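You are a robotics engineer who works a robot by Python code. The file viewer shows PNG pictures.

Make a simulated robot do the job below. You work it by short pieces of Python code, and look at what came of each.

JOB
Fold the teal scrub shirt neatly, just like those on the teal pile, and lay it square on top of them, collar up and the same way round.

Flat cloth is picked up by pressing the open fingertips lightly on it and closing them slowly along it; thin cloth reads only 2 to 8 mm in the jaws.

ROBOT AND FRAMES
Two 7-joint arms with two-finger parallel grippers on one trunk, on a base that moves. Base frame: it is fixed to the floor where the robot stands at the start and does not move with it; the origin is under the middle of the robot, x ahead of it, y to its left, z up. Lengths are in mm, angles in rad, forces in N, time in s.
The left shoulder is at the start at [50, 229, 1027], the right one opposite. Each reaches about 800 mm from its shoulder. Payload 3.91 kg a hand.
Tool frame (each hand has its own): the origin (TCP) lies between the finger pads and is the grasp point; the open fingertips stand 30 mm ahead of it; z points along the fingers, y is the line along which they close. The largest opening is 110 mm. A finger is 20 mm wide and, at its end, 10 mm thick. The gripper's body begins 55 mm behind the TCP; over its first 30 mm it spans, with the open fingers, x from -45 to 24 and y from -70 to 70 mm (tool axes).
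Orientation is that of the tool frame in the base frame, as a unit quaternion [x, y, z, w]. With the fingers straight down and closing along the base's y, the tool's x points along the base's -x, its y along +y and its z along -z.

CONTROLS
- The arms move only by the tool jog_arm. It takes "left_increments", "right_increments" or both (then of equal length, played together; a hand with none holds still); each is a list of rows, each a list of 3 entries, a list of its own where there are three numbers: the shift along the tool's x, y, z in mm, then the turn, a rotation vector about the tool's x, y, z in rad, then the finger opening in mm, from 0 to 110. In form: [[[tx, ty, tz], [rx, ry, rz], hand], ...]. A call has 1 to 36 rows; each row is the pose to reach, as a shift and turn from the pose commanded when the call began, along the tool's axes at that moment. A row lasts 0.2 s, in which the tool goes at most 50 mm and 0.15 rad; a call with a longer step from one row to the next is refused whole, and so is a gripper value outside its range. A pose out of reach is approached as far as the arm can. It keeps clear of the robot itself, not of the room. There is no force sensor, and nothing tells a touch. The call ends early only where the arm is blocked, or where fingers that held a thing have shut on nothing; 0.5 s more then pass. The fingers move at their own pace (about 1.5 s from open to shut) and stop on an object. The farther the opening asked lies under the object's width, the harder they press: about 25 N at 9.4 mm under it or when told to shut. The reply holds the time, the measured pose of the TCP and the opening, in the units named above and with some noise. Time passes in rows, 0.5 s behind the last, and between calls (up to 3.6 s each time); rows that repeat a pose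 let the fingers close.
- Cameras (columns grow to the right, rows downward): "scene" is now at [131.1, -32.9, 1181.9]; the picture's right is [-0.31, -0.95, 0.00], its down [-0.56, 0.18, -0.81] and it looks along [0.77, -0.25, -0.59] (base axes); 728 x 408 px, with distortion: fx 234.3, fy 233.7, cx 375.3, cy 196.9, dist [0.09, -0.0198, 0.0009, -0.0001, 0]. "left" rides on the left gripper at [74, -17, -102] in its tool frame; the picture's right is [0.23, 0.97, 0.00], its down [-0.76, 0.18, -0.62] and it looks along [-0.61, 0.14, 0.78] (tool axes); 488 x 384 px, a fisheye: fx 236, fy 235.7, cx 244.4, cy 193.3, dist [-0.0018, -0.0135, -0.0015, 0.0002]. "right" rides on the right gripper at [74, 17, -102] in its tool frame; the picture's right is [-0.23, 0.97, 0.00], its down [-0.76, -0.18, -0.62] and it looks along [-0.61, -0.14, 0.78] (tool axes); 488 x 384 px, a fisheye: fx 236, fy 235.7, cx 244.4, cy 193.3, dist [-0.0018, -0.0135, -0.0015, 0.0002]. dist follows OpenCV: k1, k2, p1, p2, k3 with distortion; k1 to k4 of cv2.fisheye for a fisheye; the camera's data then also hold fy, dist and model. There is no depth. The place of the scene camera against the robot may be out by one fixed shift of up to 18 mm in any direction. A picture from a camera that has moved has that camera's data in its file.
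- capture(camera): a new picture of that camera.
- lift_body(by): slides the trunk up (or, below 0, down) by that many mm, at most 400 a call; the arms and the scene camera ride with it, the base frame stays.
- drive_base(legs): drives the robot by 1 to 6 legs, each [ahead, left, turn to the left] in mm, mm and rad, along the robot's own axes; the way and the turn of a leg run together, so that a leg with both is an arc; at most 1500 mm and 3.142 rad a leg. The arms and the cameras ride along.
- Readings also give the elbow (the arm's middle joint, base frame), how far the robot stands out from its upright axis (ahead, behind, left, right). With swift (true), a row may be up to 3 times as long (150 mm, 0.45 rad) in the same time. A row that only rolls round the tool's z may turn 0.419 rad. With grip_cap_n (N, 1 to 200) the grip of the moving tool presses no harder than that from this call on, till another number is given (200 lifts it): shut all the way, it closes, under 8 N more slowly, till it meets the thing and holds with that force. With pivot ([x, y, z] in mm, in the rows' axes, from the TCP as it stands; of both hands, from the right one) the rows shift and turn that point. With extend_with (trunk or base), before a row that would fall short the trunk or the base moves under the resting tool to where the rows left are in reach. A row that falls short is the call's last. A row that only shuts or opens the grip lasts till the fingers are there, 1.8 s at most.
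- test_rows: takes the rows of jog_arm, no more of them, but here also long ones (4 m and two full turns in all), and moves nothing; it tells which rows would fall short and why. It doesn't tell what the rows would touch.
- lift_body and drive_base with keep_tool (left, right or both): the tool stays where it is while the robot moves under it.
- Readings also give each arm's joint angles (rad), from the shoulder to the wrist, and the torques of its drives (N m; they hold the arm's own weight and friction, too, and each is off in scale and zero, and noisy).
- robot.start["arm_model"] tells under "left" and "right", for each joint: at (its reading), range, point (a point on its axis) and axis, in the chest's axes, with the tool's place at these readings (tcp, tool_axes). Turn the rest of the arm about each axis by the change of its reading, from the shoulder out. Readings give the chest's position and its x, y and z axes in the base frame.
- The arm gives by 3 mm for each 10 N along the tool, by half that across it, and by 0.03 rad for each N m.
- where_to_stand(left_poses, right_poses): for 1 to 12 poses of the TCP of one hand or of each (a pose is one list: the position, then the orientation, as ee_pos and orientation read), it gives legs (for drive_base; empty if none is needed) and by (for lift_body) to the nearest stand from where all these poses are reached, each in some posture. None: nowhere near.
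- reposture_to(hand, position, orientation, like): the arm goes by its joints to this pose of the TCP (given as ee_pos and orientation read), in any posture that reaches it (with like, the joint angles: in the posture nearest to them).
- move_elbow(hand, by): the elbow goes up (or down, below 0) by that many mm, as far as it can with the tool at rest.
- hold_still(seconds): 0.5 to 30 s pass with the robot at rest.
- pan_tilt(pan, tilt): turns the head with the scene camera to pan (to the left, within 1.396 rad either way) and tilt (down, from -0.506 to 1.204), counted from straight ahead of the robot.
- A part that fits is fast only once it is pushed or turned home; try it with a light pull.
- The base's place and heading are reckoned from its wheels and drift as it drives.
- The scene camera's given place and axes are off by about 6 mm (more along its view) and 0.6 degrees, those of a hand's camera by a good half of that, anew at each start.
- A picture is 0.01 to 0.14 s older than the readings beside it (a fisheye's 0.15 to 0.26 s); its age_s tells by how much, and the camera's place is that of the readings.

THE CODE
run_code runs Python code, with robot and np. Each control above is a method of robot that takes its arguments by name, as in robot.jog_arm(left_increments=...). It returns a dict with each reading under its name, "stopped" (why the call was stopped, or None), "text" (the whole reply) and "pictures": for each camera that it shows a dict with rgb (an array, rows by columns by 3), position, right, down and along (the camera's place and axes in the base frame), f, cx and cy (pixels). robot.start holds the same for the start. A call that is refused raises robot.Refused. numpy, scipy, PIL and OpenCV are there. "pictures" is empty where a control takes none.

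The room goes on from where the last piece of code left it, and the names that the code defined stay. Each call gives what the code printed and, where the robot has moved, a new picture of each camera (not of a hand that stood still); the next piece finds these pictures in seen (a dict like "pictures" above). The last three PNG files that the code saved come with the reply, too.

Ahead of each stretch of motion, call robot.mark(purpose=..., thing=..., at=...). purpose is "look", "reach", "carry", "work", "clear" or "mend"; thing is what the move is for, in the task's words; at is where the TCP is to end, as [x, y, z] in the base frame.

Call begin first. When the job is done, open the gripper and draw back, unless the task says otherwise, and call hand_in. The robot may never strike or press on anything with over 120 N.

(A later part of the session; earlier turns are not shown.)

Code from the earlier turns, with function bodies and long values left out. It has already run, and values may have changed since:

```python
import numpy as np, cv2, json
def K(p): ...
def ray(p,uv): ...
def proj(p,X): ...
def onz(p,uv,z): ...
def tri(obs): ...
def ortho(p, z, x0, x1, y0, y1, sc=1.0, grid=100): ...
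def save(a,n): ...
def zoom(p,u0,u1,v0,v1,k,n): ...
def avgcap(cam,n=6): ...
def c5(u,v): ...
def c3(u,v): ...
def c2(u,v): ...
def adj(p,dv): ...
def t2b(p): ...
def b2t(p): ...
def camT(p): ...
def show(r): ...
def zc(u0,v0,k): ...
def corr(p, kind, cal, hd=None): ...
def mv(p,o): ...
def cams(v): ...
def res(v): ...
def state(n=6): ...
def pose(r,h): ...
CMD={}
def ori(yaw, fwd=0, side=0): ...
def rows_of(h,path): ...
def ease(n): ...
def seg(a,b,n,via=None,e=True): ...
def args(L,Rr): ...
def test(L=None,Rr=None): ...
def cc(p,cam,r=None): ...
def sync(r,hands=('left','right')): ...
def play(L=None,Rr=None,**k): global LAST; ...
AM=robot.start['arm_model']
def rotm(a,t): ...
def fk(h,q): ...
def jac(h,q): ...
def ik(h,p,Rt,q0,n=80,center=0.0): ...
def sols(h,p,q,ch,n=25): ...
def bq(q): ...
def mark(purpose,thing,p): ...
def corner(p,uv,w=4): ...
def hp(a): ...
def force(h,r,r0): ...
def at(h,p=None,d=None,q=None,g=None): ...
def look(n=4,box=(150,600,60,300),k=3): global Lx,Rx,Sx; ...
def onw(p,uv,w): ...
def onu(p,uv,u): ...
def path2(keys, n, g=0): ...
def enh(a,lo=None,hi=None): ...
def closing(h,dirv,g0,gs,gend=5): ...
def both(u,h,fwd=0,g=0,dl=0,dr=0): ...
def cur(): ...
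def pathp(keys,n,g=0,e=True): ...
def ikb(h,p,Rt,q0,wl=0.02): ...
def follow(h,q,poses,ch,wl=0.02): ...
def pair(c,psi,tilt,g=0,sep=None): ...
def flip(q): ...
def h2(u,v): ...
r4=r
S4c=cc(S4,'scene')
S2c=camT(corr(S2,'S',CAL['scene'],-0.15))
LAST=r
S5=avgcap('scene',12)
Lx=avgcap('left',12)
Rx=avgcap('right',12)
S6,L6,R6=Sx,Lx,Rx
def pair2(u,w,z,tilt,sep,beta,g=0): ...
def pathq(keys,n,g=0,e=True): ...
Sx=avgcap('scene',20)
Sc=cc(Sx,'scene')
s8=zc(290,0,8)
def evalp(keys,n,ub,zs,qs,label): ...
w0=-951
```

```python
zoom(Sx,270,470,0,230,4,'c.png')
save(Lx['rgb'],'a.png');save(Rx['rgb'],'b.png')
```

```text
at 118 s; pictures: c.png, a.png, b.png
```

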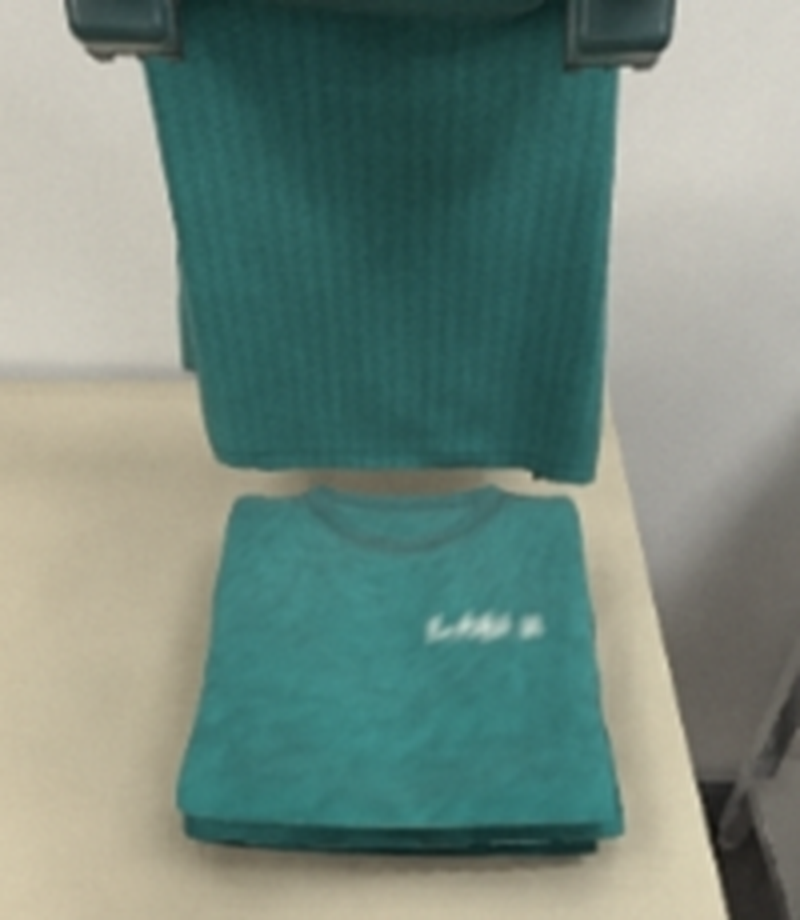

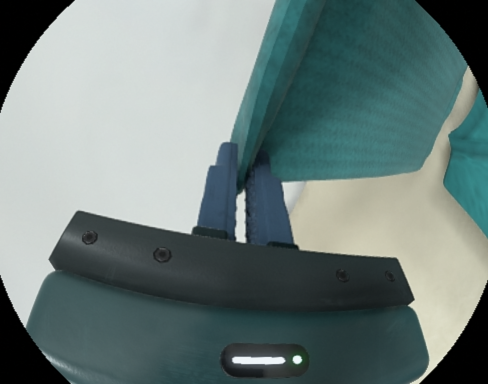

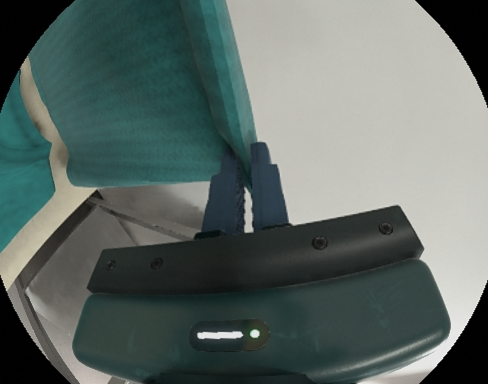

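```python
W0=-951
keys=[(1078,W0,1150,1.12,241,0),(1066,W0,1188,1.08,241,0),(990,W0,1205,0.98,241,0),(690,W0,1200,0.6,241,0)]
L,Rr=pathq(keys,22)
t=test(L,Rr)
if 'every row' in t['text']:
    mark('mend','teal scrub shirt',[690,W0,1200])
    r=play(L,Rr)
```

```text
every row is in reach
stopped None t 122.9 base [103.6, -979.5, -0.149] chest [106.0, -979.8, 1176.3] out [460.0, 300.0, 460.0, 460.0]
left [ 672.7 -830.  1225.8] z [ 0.57  0.   -0.82] y [-0.82  0.   -0.57] w 7.2 q [ 2.64  0.62 -2.05  2.05 -1.31  1.24 -0.27] el [ 433. -560. 1402.]
right [  672.8 -1072.3  1232.1] z [ 0.57  0.   -0.82] y [ 0.82 -0.    0.57] w 6.5 q [ 2.53  0.62 -1.91  2.01 -1.35  1.33 -0.26] el [  449. -1350.  1389.]
at 123 s; pictures: scene, right, left
```

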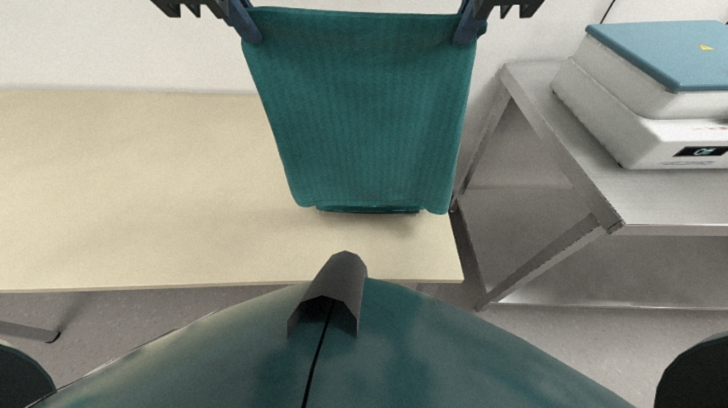

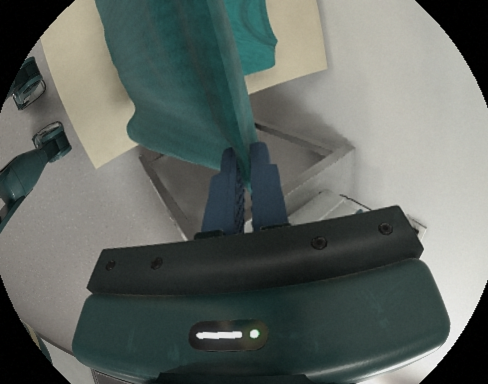

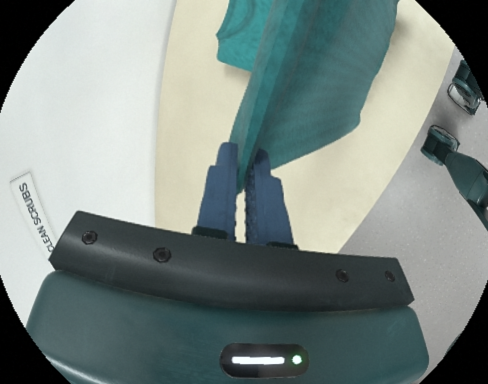

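```python
mark('mend','teal scrub shirt',[447,W0,1080])
r=robot.drive_base(legs=[[-226,0,0]]);LAST=r;sync(r);show(r)
print(b2t([r['robot x, y, heading'][0],r['robot x, y, heading'][1],0]))
```

```text
stopped None t 125.2 base [-123.7, -945.2, -0.155] chest [-120.6, -944.4, 1176.4] out [460.0, 300.0, 460.0, 460.0]
left [ 444.1 -829.  1225.1] z [ 0.57 -0.   -0.82] y [-0.82  0.   -0.57] w 7.2 q [ 2.64  0.62 -2.05  2.04 -1.31  1.24 -0.28] el [ 205. -559. 1402.]
right [  443.6 -1071.   1231.9] z [ 0.57 -0.   -0.82] y [ 0.82 -0.    0.57] w 6.5 q [ 2.53  0.62 -1.91  2.01 -1.35  1.33 -0.26] el [  218. -1348.  1389.]
[  14.172 -953.155    0.   ]
at 125 s; pictures: scene, right, left
```

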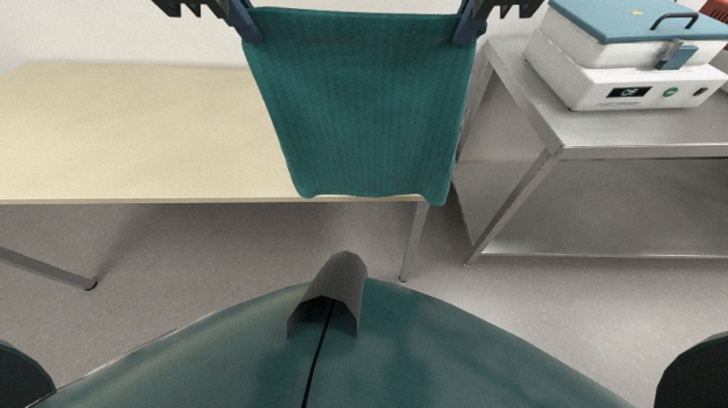

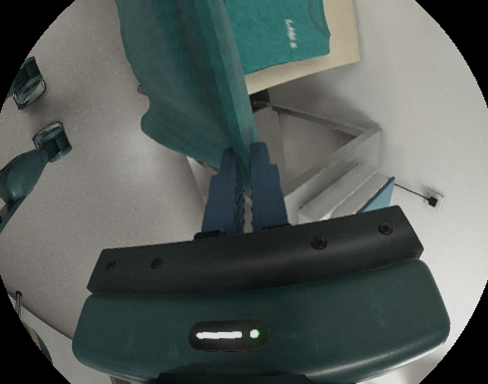

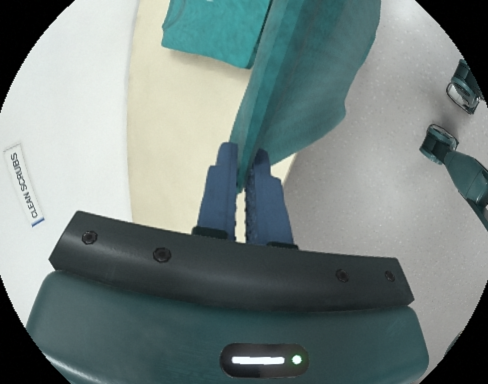

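```python
mark('mend','teal scrub shirt',[444,W0,1080])
r=robot.lift_body(by=-147);LAST=r;sync(r);show(r)
look(4,(150,600,0,300),2)
save(Lx['rgb'],'a.png');save(Rx['rgb'],'b.png')
```

```text
stopped None t 127.7 base [-124.0, -945.2, -0.155] chest [-121.3, -944.2, 1029.7] out [460.0, 300.0, 460.0, 460.0]
left [ 443.5 -829.6 1079.4] z [ 0.57 -0.   -0.82] y [-0.82  0.   -0.57] w 7.2 q [ 2.64  0.62 -2.05  2.04 -1.31  1.24 -0.28] el [ 205. -559. 1256.]
right [  442.8 -1070.8  1086.1] z [ 0.57 -0.   -0.82] y [ 0.82 -0.    0.57] w 6.5 q [ 2.53  0.62 -1.91  2.01 -1.35  1.33 -0.26] el [  218. -1348.  1242.]
at 128 s; pictures: scene, right, left, c.png, a.png, b.png
```

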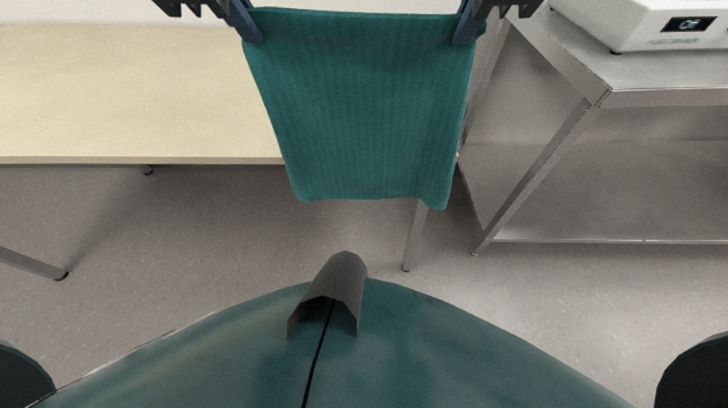

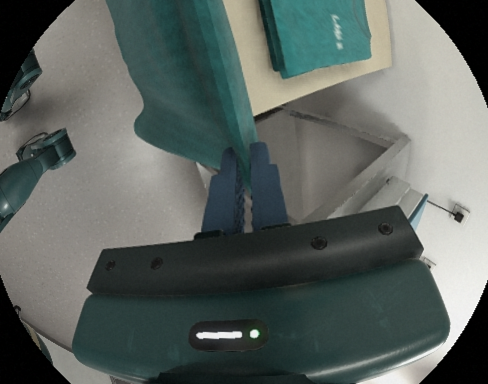

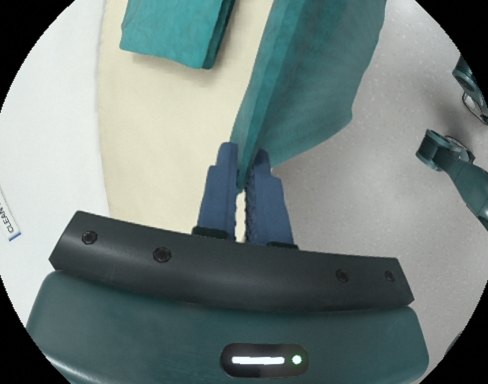

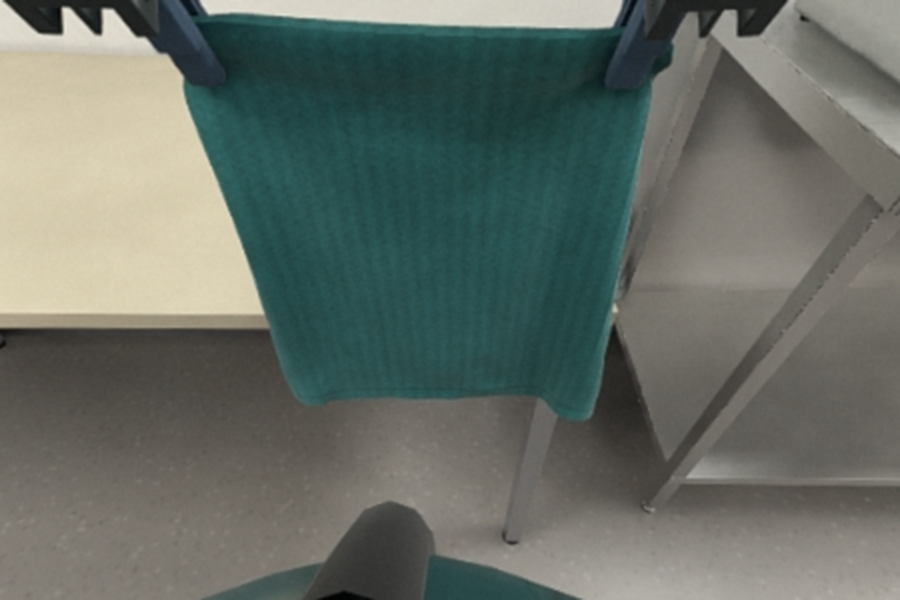

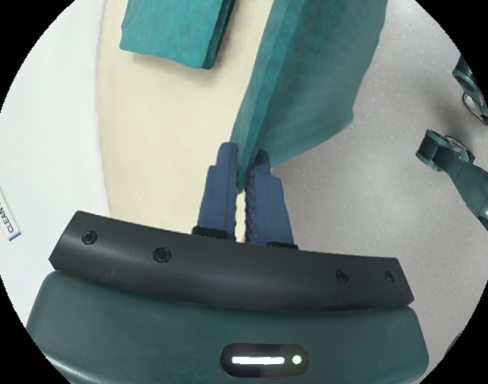

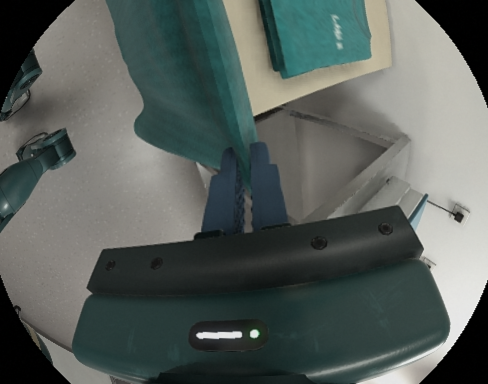

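```python
Sc=cc(Sx,'scene');Lc=cc(Lx,'left');Rc=cc(Rx,'right')
save(np.hstack([ortho(Lc,848,450,1150,-1200,-700,1.0,50),ortho(Rc,848,450,1150,-1200,-700,1.0,50)]),'a.png')
save(np.hstack([ortho(Lc,799,450,1150,-1200,-600,1.0,50),ortho(Rc,799,450,1150,-1200,-700,1.0,50)]),'b.png')
save(ortho(Sc,799,400,1350,-1250,-200,1.0,50),'c.png')
```

```text
at 128 s; pictures: a.png, b.png, c.png
```

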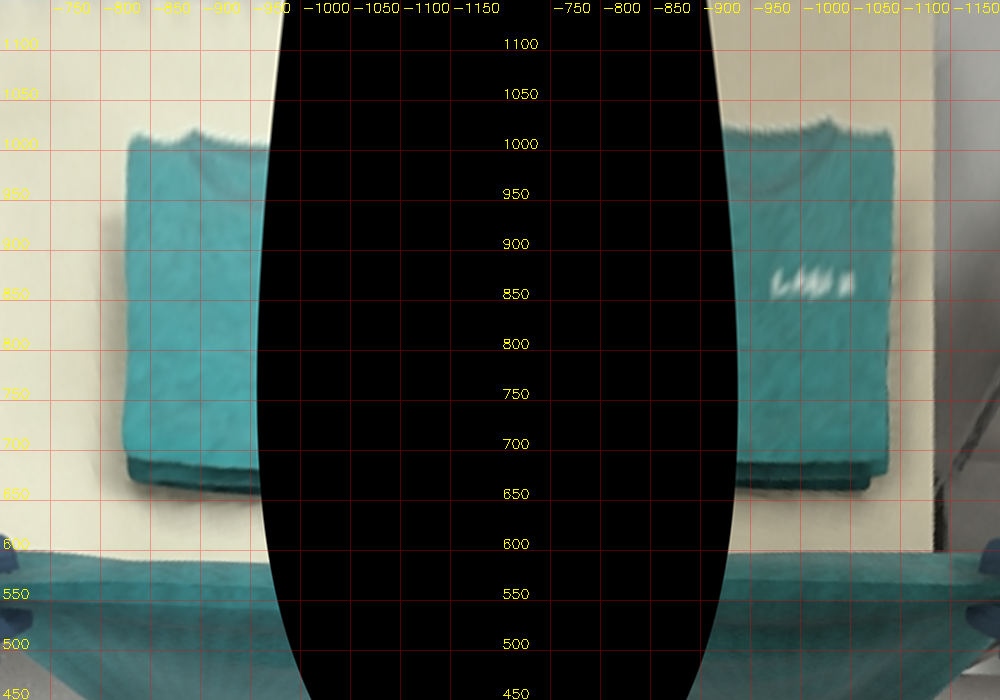

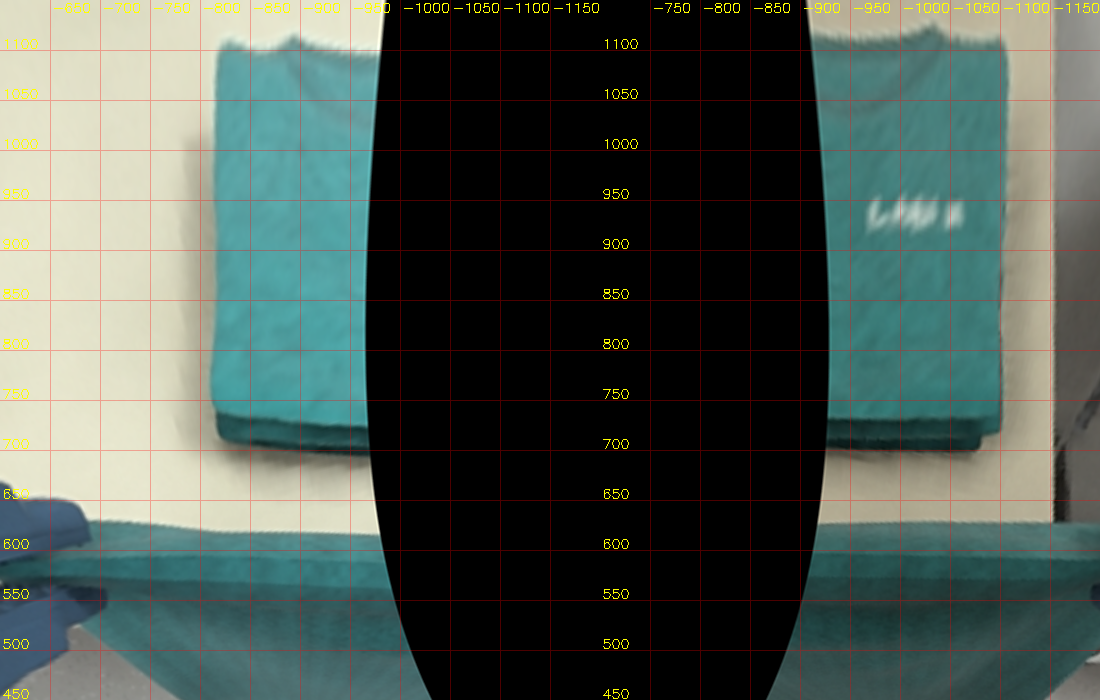

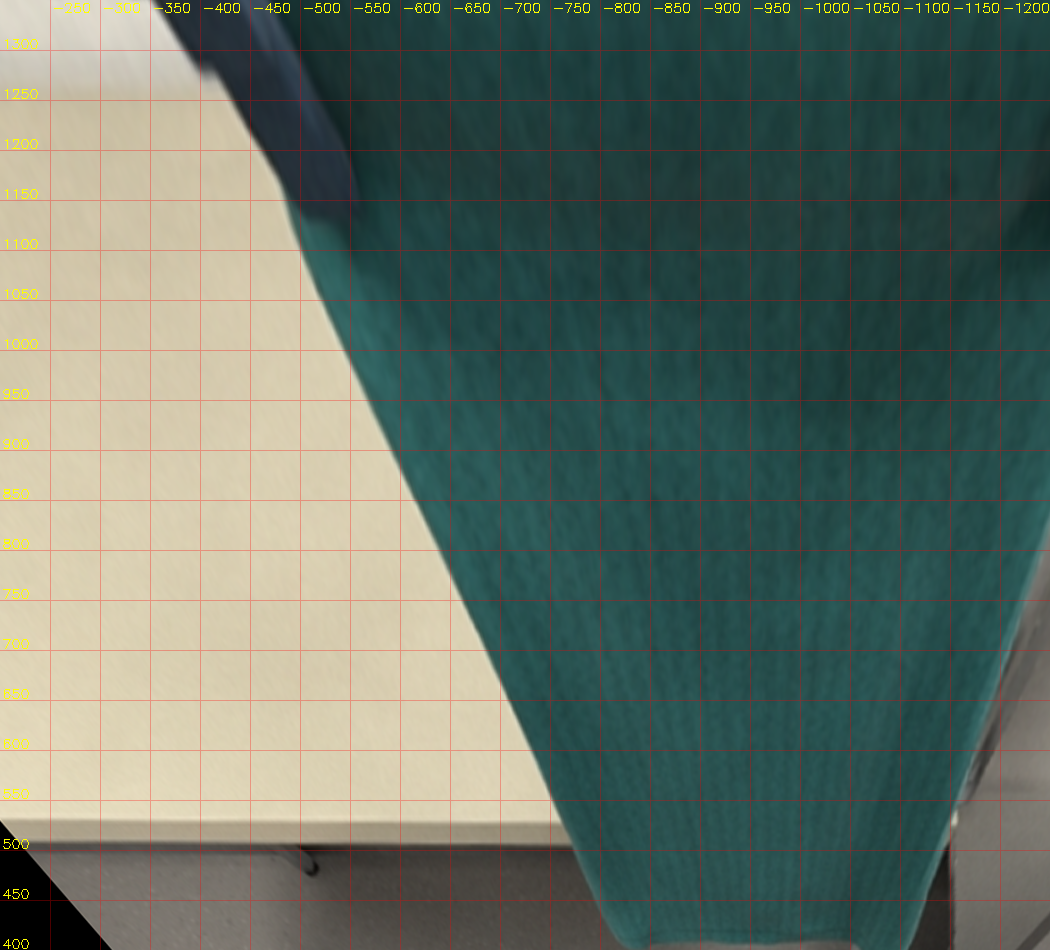

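```python
keys=[(460,-950,1054.6,0.6,241,0),(555,-951,1048,0.45,241,0),(640,-951,980,0.43,241,0),(710,-951,914,0.46,241,0),(756,-951,876,0.55,241,0)]
L,Rr=pathq(keys,24)
t=test(L,Rr)
if 'every row' in t['text']:
    mark('mend','teal scrub shirt',[740,W0,900])
    r=play(L,Rr)
    look(4,(230,520,20,220),3)
```

```text
every row is in reach
stopped None t 133.4 base [-124.0, -945.2, -0.155] chest [-121.9, -944.1, 1028.0] out [750.0, 300.0, 330.0, 310.0]
left [ 739.3 -830.6  900.9] z [ 0.52 -0.   -0.85] y [-0.85  0.   -0.52] w 7.3 q [ 1.81  0.14 -2.09  0.74 -1.35  0.97 -0.95] el [ 372. -700. 1093.]
right [  739.4 -1071.3   909.4] z [ 0.52 -0.   -0.85] y [0.85 0.   0.52] w 6.6 q [ 1.78  0.1  -2.    0.67 -1.42  1.02 -0.98] el [  369. -1198.  1085.]
at 134 s; pictures: scene, right, left, a.png, b.png, c.png
```

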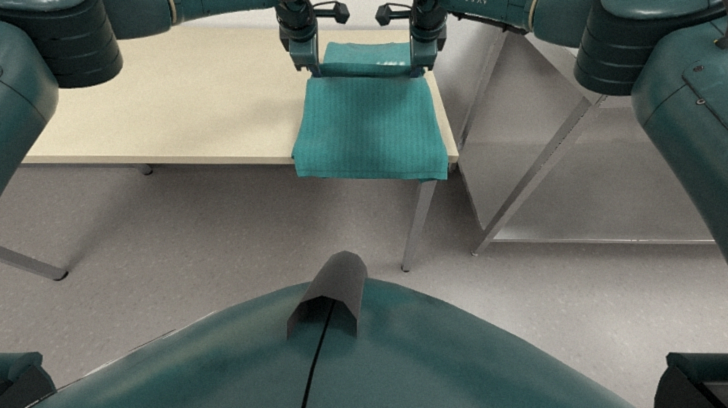

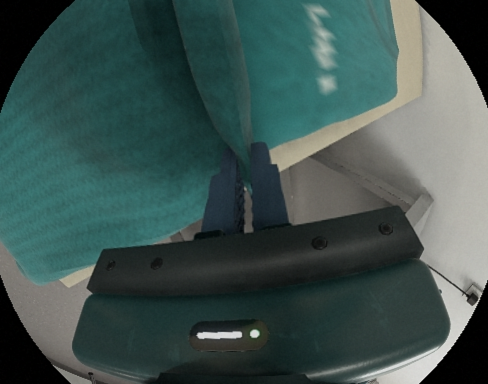

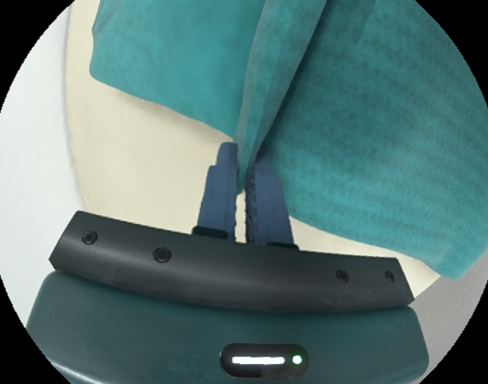

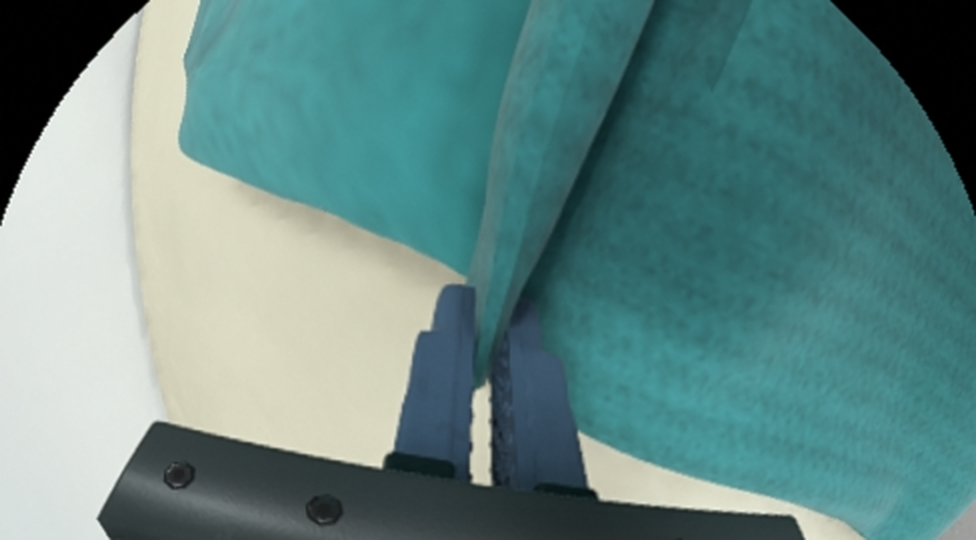

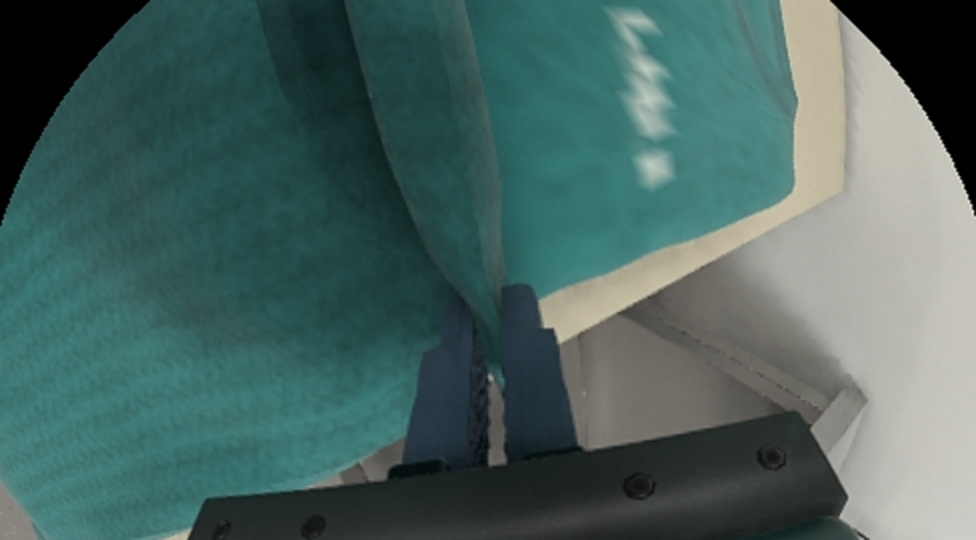

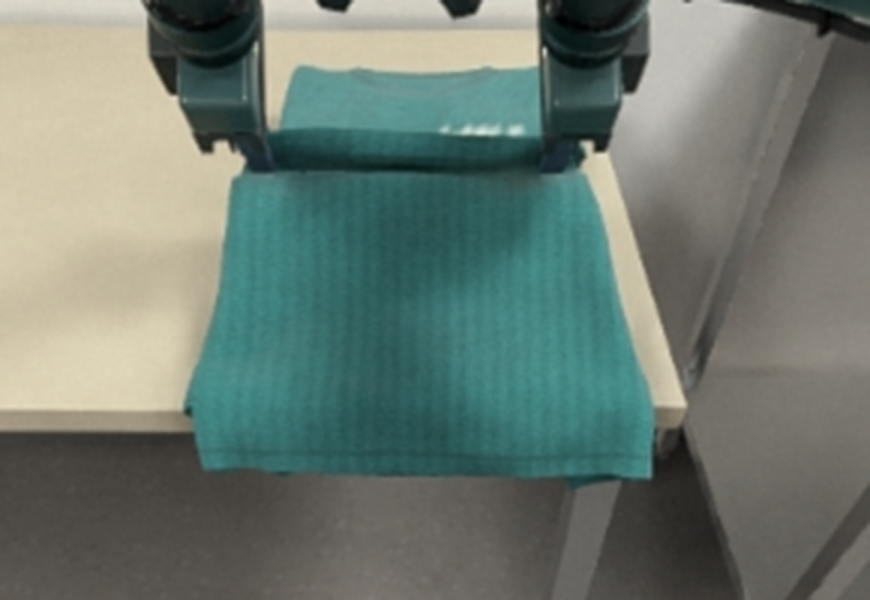

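```python
Sx=avgcap('scene',12)
Sc=cc(Sx,'scene');Lc=cc(Lx,'left');Rc=cc(Rx,'right')
zoom(Sx,280,470,130,200,6,'c.png')
zoom(Lx,340,488,150,330,5,'a.png');zoom(Rx,0,148,150,330,5,'b.png')
print(Sc['position'],Lc['position'],Rc['position'])
z3=zc(230,20,3)
for nm,uv in dict(hemL=(205,470),hemR=(650,478),neckR=(575,488),neckL=(280,476),shL=(187,410),edgeL=(150,410),edgeR=(670,408)).items():
    print(nm,[onz(Sc,z3(*uv),z).round().tolist() for z in (830,815,799,780,760)])
```

```text
[ 129.902 -965.871 1163.859] [ 700.468 -900.458  996.899] [ 698.874 -997.421 1003.541]
hemL [[[439.0, -821.0, 830.0]], [[453.0, -814.0, 815.0]], [[467.0, -807.0, 799.0]], [[485.0, -799.0, 780.0]], [[503.0, -790.0, 760.0]]]
hemR [[[427.0, -1103.0, 830.0]], [[441.0, -1109.0, 815.0]], [[455.0, -1115.0, 799.0]], [[472.0, -1123.0, 780.0]], [[490.0, -1131.0, 760.0]]]
neckR [[[420.0, -1055.0, 830.0]], [[433.0, -1059.0, 815.0]], [[447.0, -1063.0, 799.0]], [[463.0, -1068.0, 780.0]], [[481.0, -1073.0, 760.0]]]
neckL [[[433.0, -869.0, 830.0]], [[447.0, -864.0, 815.0]], [[461.0, -860.0, 799.0]], [[478.0, -854.0, 780.0]], [[496.0, -848.0, 760.0]]]
shL [[[494.0, -799.0, 830.0]], [[511.0, -791.0, 815.0]], [[528.0, -783.0, 799.0]], [[549.0, -774.0, 780.0]], [[571.0, -764.0, 760.0]]]
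edgeL [[[494.0, -774.0, 830.0]], [[511.0, -765.0, 815.0]], [[528.0, -756.0, 799.0]], [[549.0, -745.0, 780.0]], [[571.0, -734.0, 760.0]]]
edgeR [[[491.0, -1128.0, 830.0]], [[507.0, -1136.0, 815.0]], [[525.0, -1143.0, 799.0]], [[545.0, -1153.0, 780.0]], [[567.0, -1162.0, 760.0]]]
at 134 s; pictures: c.png, a.png, b.png
```

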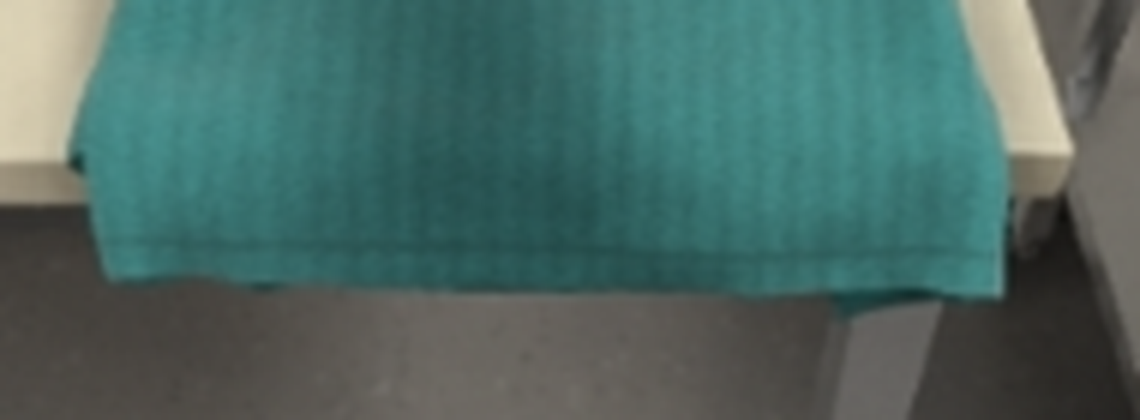

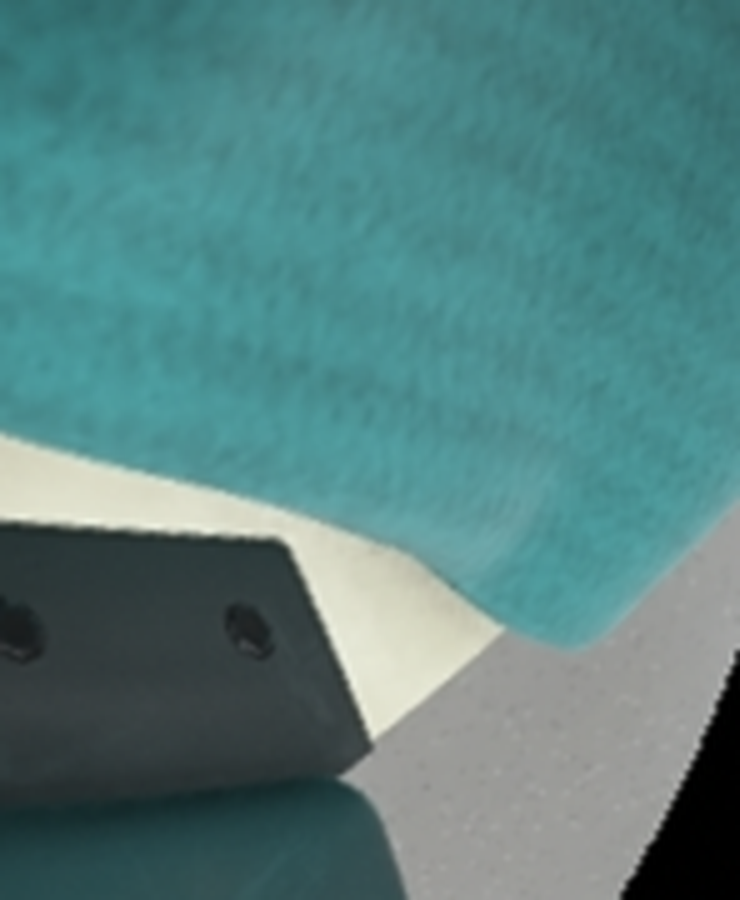

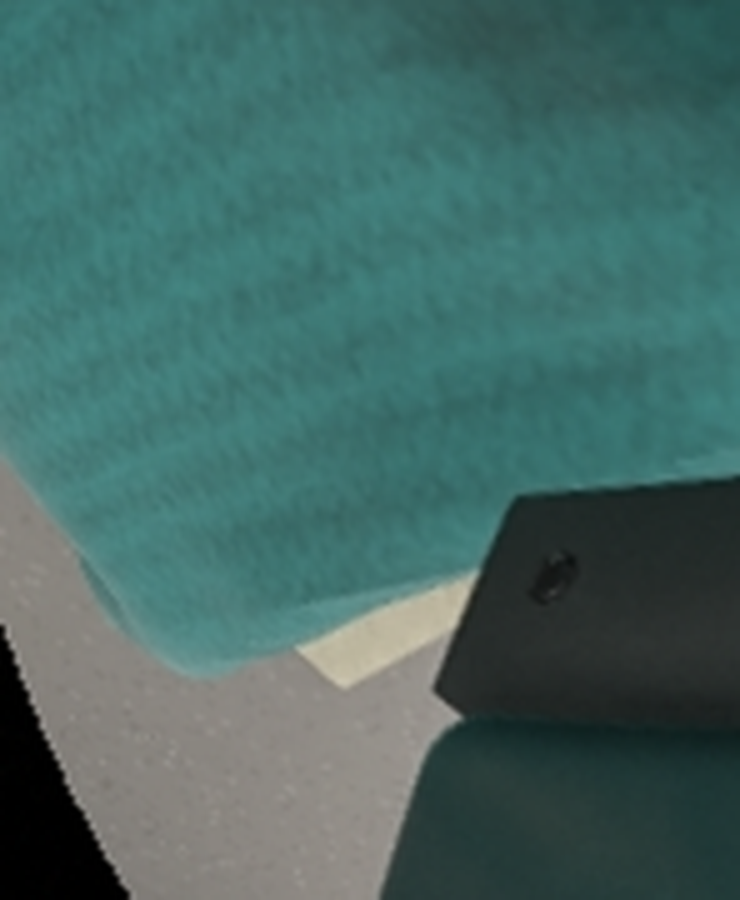

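```python
print(S2c['position'],S4c['position'])
save(ortho(S2c,801,450,1300,-800,400,0.9,50),'a.png')
try:
    S5c=cc(S5,'scene',r4);S6c=cc(S6,'scene',r4)
    save(np.hstack([ortho(S5c,870,600,1150,-1200,-700,1.2,50),ortho(S6c,870,600,1150,-1200,-700,1.2,50)]),'b.png')
except Exception as ex: print(ex)
```

```text
[ 360.295  -93.968 1312.459] [ 357.402 -623.866 1312.159]
at 134 s; pictures: a.png, b.png
```

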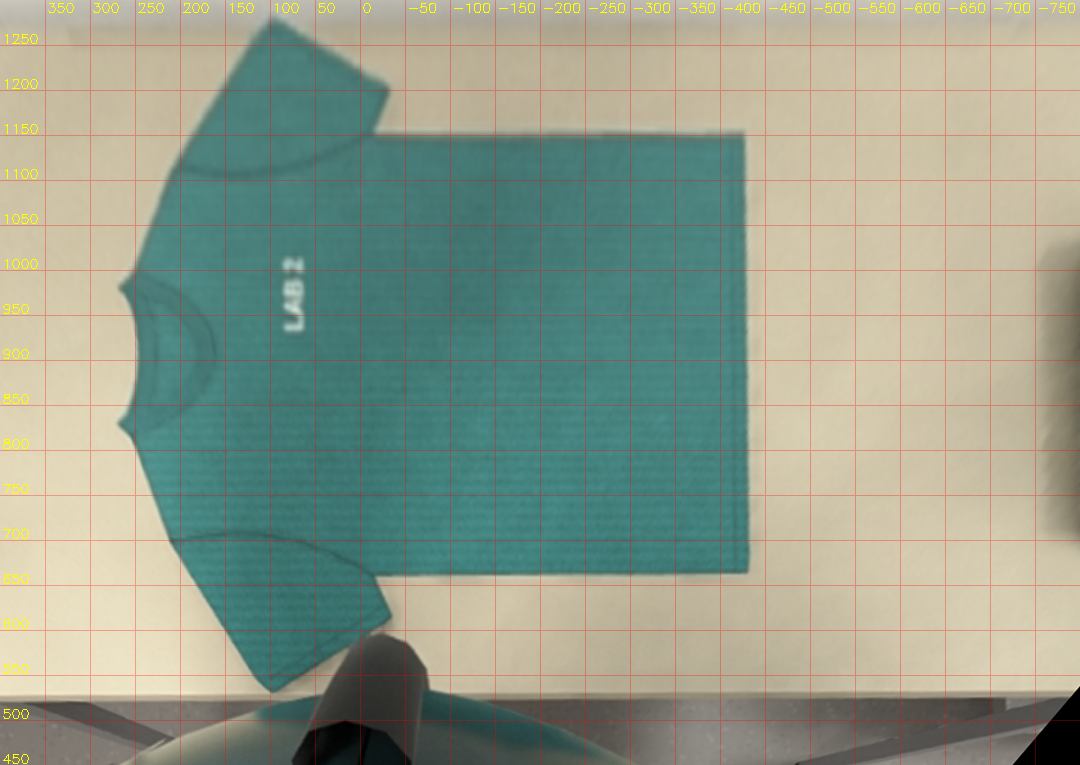

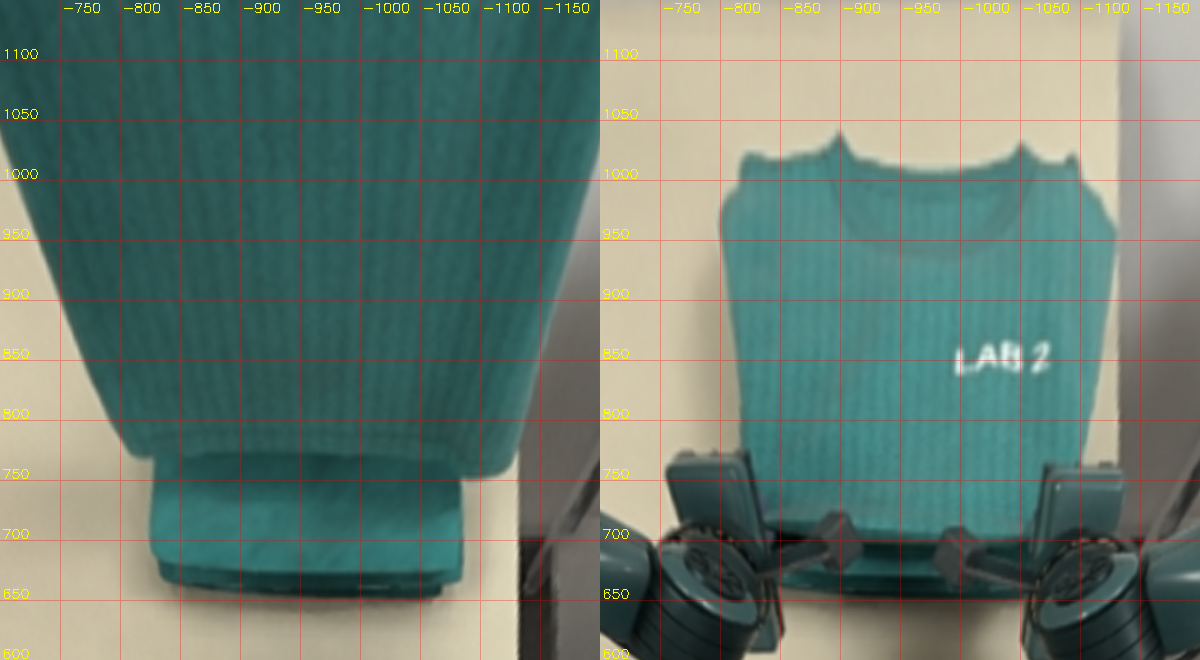

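```python
keys=[(756,-951,876,0.55,241,0),(782,-951,872,0.55,241,0)]
L,Rr=pathq(keys,5)
t=test(L,Rr)
if 'every row' in t['text']:
    mark('mend','teal scrub shirt',[766,W0,898])
    r=play(L,Rr)
    Sx=avgcap('scene',12);Lx=avgcap('left',4);Rx=avgcap('right',4)
    Sc=cc(Sx,'scene');Lc=cc(Lx,'left');Rc=cc(Rx,'right')
    zoom(Sx,280,470,120,190,6,'c.png')
    zoom(Lx,340,488,150,330,5,'a.png');zoom(Rx,0,148,150,330,5,'b.png')
```

```text
right hand would fall short: row 5 (row 5: joint 4 at its end (1 is at the shoulder); short by 3.0 mm and 0.0 rad; no clear posture reaches the last pose from here; it does with the base 100.0 mm ahead and 0.0 to the left; it does with the tool turned by [0.262, -0.419, 0.192] rad about the base axes; with extend_with the robot looks for a place from which the rows are in reach)
at 134 s; pictures: scene
```

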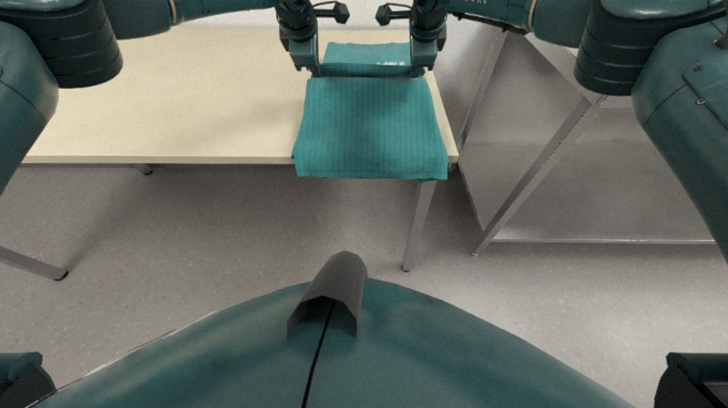

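```python
keys=[(756,-951,876,0.55,241,0),(782,-951,873,0.64,241,0)]
L,Rr=pathq(keys,5)
t=test(L,Rr)
if 'every row' in t['text']:
    mark('mend','teal scrub shirt',[764,W0,898])
    r=play(L,Rr)
    Sx=avgcap('scene',12);Lx=avgcap('left',4);Rx=avgcap('right',4)
    Sc=cc(Sx,'scene');Lc=cc(Lx,'left');Rc=cc(Rx,'right')
    zoom(Sx,280,470,120,190,6,'c.png')
    zoom(Lx,340,488,150,330,5,'a.png');zoom(Rx,0,148,150,330,5,'b.png')
```

```text
every row is in reach
stopped None t 135.2 base [-124.0, -945.2, -0.155] chest [-122.2, -944.1, 1028.0] out [780.0, 300.0, 320.0, 300.0]
left [ 762.2 -831.   897.5] z [ 0.6  0.  -0.8] y [-0.8  0.  -0.6] w 7.3 q [ 1.77  0.1  -2.1   0.64 -1.4   0.88 -0.96] el [ 375. -713. 1079.]
right [  762.1 -1071.7   906.7] z [ 0.6  0.  -0.8] y [ 0.8 -0.   0.6] w 6.6 q [ 1.74  0.06 -2.    0.57 -1.45  0.93 -1.01] el [  371. -1185.  1072.]
at 136 s; pictures: scene, right, left, c.png, a.png, b.png
```

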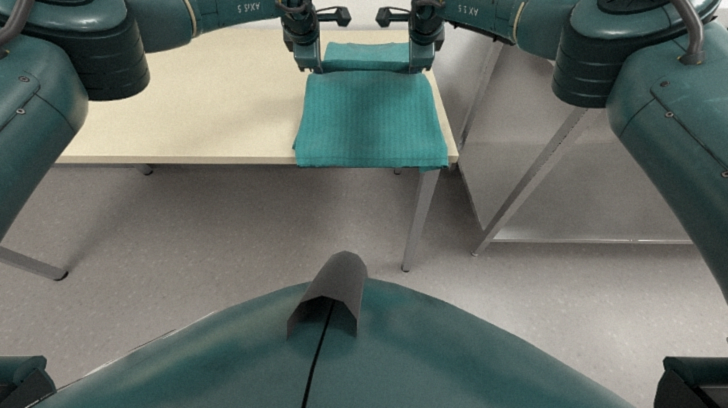

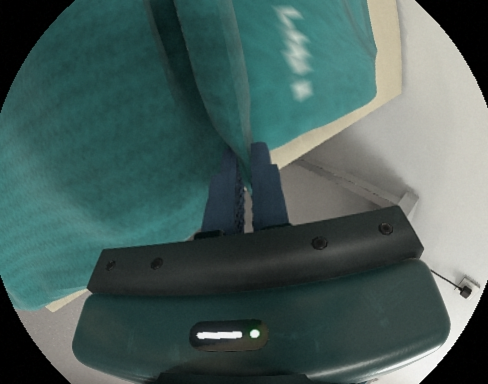

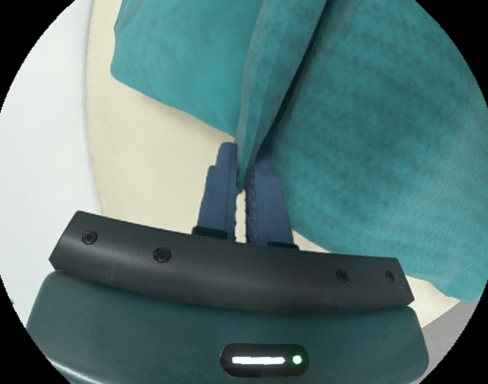

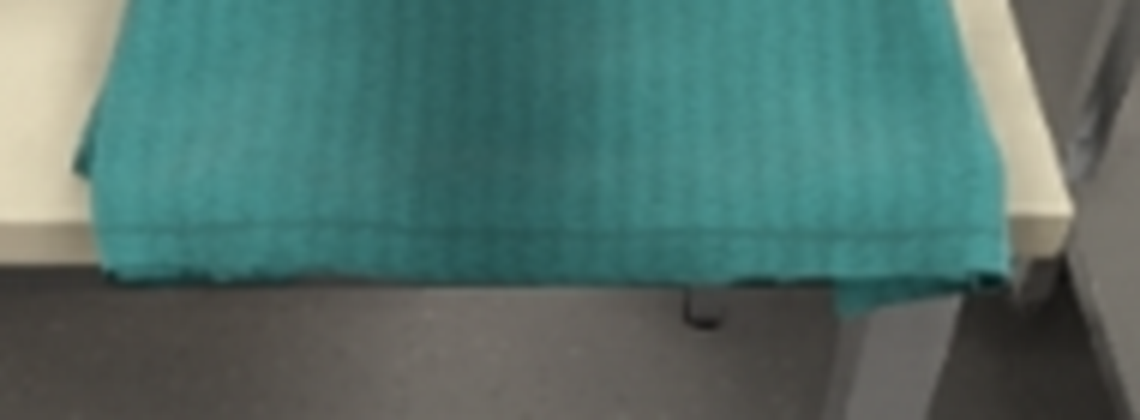

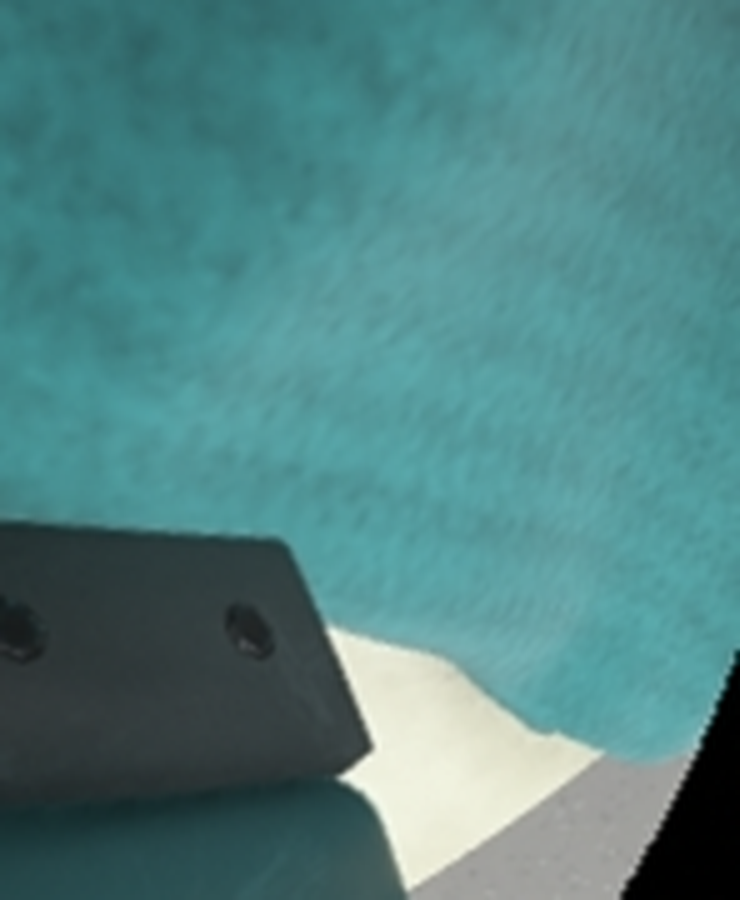

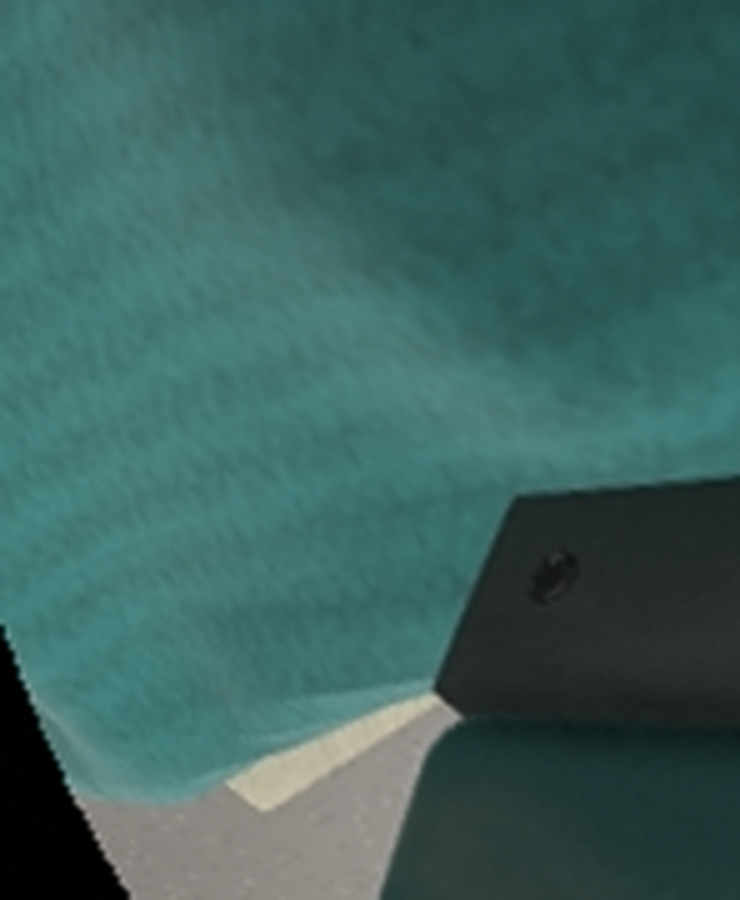

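```python
qs0={h:np.array(LAST[h+'_joint angles']) for h in('left','right')}
print(b2t(LAST['chest position']))
for tl,uu_,zz,sp_,be in((0.95,450,805,215,0.08),(1.1,450,805,215,0.08),(1.2,450,805,215,0.08),(1.1,450,805,200,0.15)):
    keys=[(782,-951,873,0.64,241,0),(760,-951,908,0.64,241,0),(600,-953,925,0.75,235,0.02),(470,-955,870,0.9,225,0.05),(uu_,-955,zz,tl,sp_,be)]
    q1=evalp(keys,24,16,1028,qs0,f'pre {tl} {sp_}')
    q2=evalp([keys[-1],(535,-955,812,tl,sp_,be)],5,16,1028,q1,'clamp')
print(AM['left']['range'])
```

```text
[  15.498 -951.85  1028.   ]
   pre 0.95 215 left err 0 mg 0.07@4 end [1.8, 0.5, -2.2, 2.4, -2.8, 1.4, 0.6, 335.1, -578.2, 1084.2]
   clamp left err 0 mg 0.10@5 end [1.8, 0.6, -2.1, 2.2, -2.7, 1.2, 0.4, 328.0, -562.3, 1073.5]
   pre 1.1 215 left err 0 mg 0.00@5 end [2.0, 0.2, -2.6, 2.4, -2.9, 1.5, 1.1, 350.2, -675.9, 1144.3]
   clamp left err 1 mg 0.00@5 end [2.0, 0.3, -2.5, 2.2, -2.9, 1.2, 0.9, 341.4, -647.5, 1150.5]
   clamp right err 1 mg 0.00@3 end [2.1, 0.3, -2.5, 2.2, -2.9, 1.2, 0.9, 336.5, -1266.9, 1154.4]
   pre 1.2 215 left err 10 mg 0.00@3 end [2.0, 0.1, -2.6, 2.4, -2.9, 1.7, 1.1, 358.0, -702.9, 1132.3]
   pre 1.2 215 right err 11 mg 0.00@3 end [2.0, 0.1, -2.6, 2.4, -2.9, 1.6, 1.1, 354.4, -1209.0, 1140.1]
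   clamp left err 14 mg 0.00@5 end [2.0, 0.2, -2.6, 2.2, -2.9, 1.3, 1.0, 348.3, -676.4, 1149.2]
   clamp right err 15 mg 0.00@3 end [2.1, 0.2, -2.6, 2.2, -2.9, 1.3, 1.0, 344.0, -1235.9, 1155.4]
   pre 1.1 200 left err 11 mg 0.00@3 end [2.1, 0.1, -2.6, 2.4, -2.9, 1.5, 1.1, 346.5, -688.3, 1157.1]
   pre 1.1 200 right err 12 mg 0.00@3 end [2.1, 0.2, -2.6, 2.5, -2.9, 1.4, 1.1, 341.7, -1225.4, 1164.0]
   clamp left err 13 mg 0.00@3 end [2.1, 0.2, -2.6, 2.2, -2.9, 1.2, 1.0, 338.1, -659.1, 1163.8]
   clamp right err 13 mg 0.00@3 end [2.1, 0.3, -2.6, 2.2, -2.9, 1.1, 0.9, 333.0, -1254.5, 1168.7]
[[-1.15192, 2.96706], [-0.40143, 2.56563], [-2.56563, 2.56563], [0.03491, 2.51327], [-2.86234, 2.86234], [-2.00713, 2.00713], [-3.00197, 3.00197]]
at 136 s; pictures: none, as the robot has not moved
```

```python
def setg(P,gs):
    for p,g in zip(P,gs): p[2]=float(g)
    return P
L0_,R0_=pathq([(782,-951,873,0.64,241,0),(781,-951,878,0.64,241,0)],3)
setg(L0_,[14,24,30]);setg(R0_,[14,24,30])
keys=[(781,-951,878,0.64,241,0),(758,-951,914,0.64,241,0),(600,-953,930,0.75,236,0.02),(470,-955,875,0.9,228,0.04),(448,-955,808,0.95,222,0.05)]
L1_,R1_=pathq(keys,22)
gs=np.interp(np.arange(22),[0,6,16,21],[30,32,78,78]);setg(L1_,gs);setg(R1_,gs)
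L=L0_+L1_;Rr=R0_+R1_
t=test(L,Rr)
if 'every row' in t['text']:
    mark('mend','teal scrub shirt',[424,-955,825])
    r=play(L,Rr)
    look(6,(230,520,20,220),3)
```

```text
every row is in reach
stopped None t 141.7 base [-124.0, -945.2, -0.155] chest [-121.3, -944.3, 1029.6] out [460.0, 300.0, 420.0, 420.0]
left [ 422.8 -842.8  824.7] z [ 0.81 -0.05 -0.58] y [-0.58  0.   -0.81] w 77.8 q [ 1.92  0.46 -2.33  2.44 -2.72  1.44  0.72] el [ 343. -603. 1115.]
right [  424.5 -1068.4   831.6] z [ 0.81  0.05 -0.58] y [0.58 0.   0.81] w 78.5 q [ 1.98  0.44 -2.36  2.44 -2.71  1.39  0.73] el [  331. -1304.  1131.]
at 142 s; pictures: scene, right, left, a.png, b.png, c.png
```

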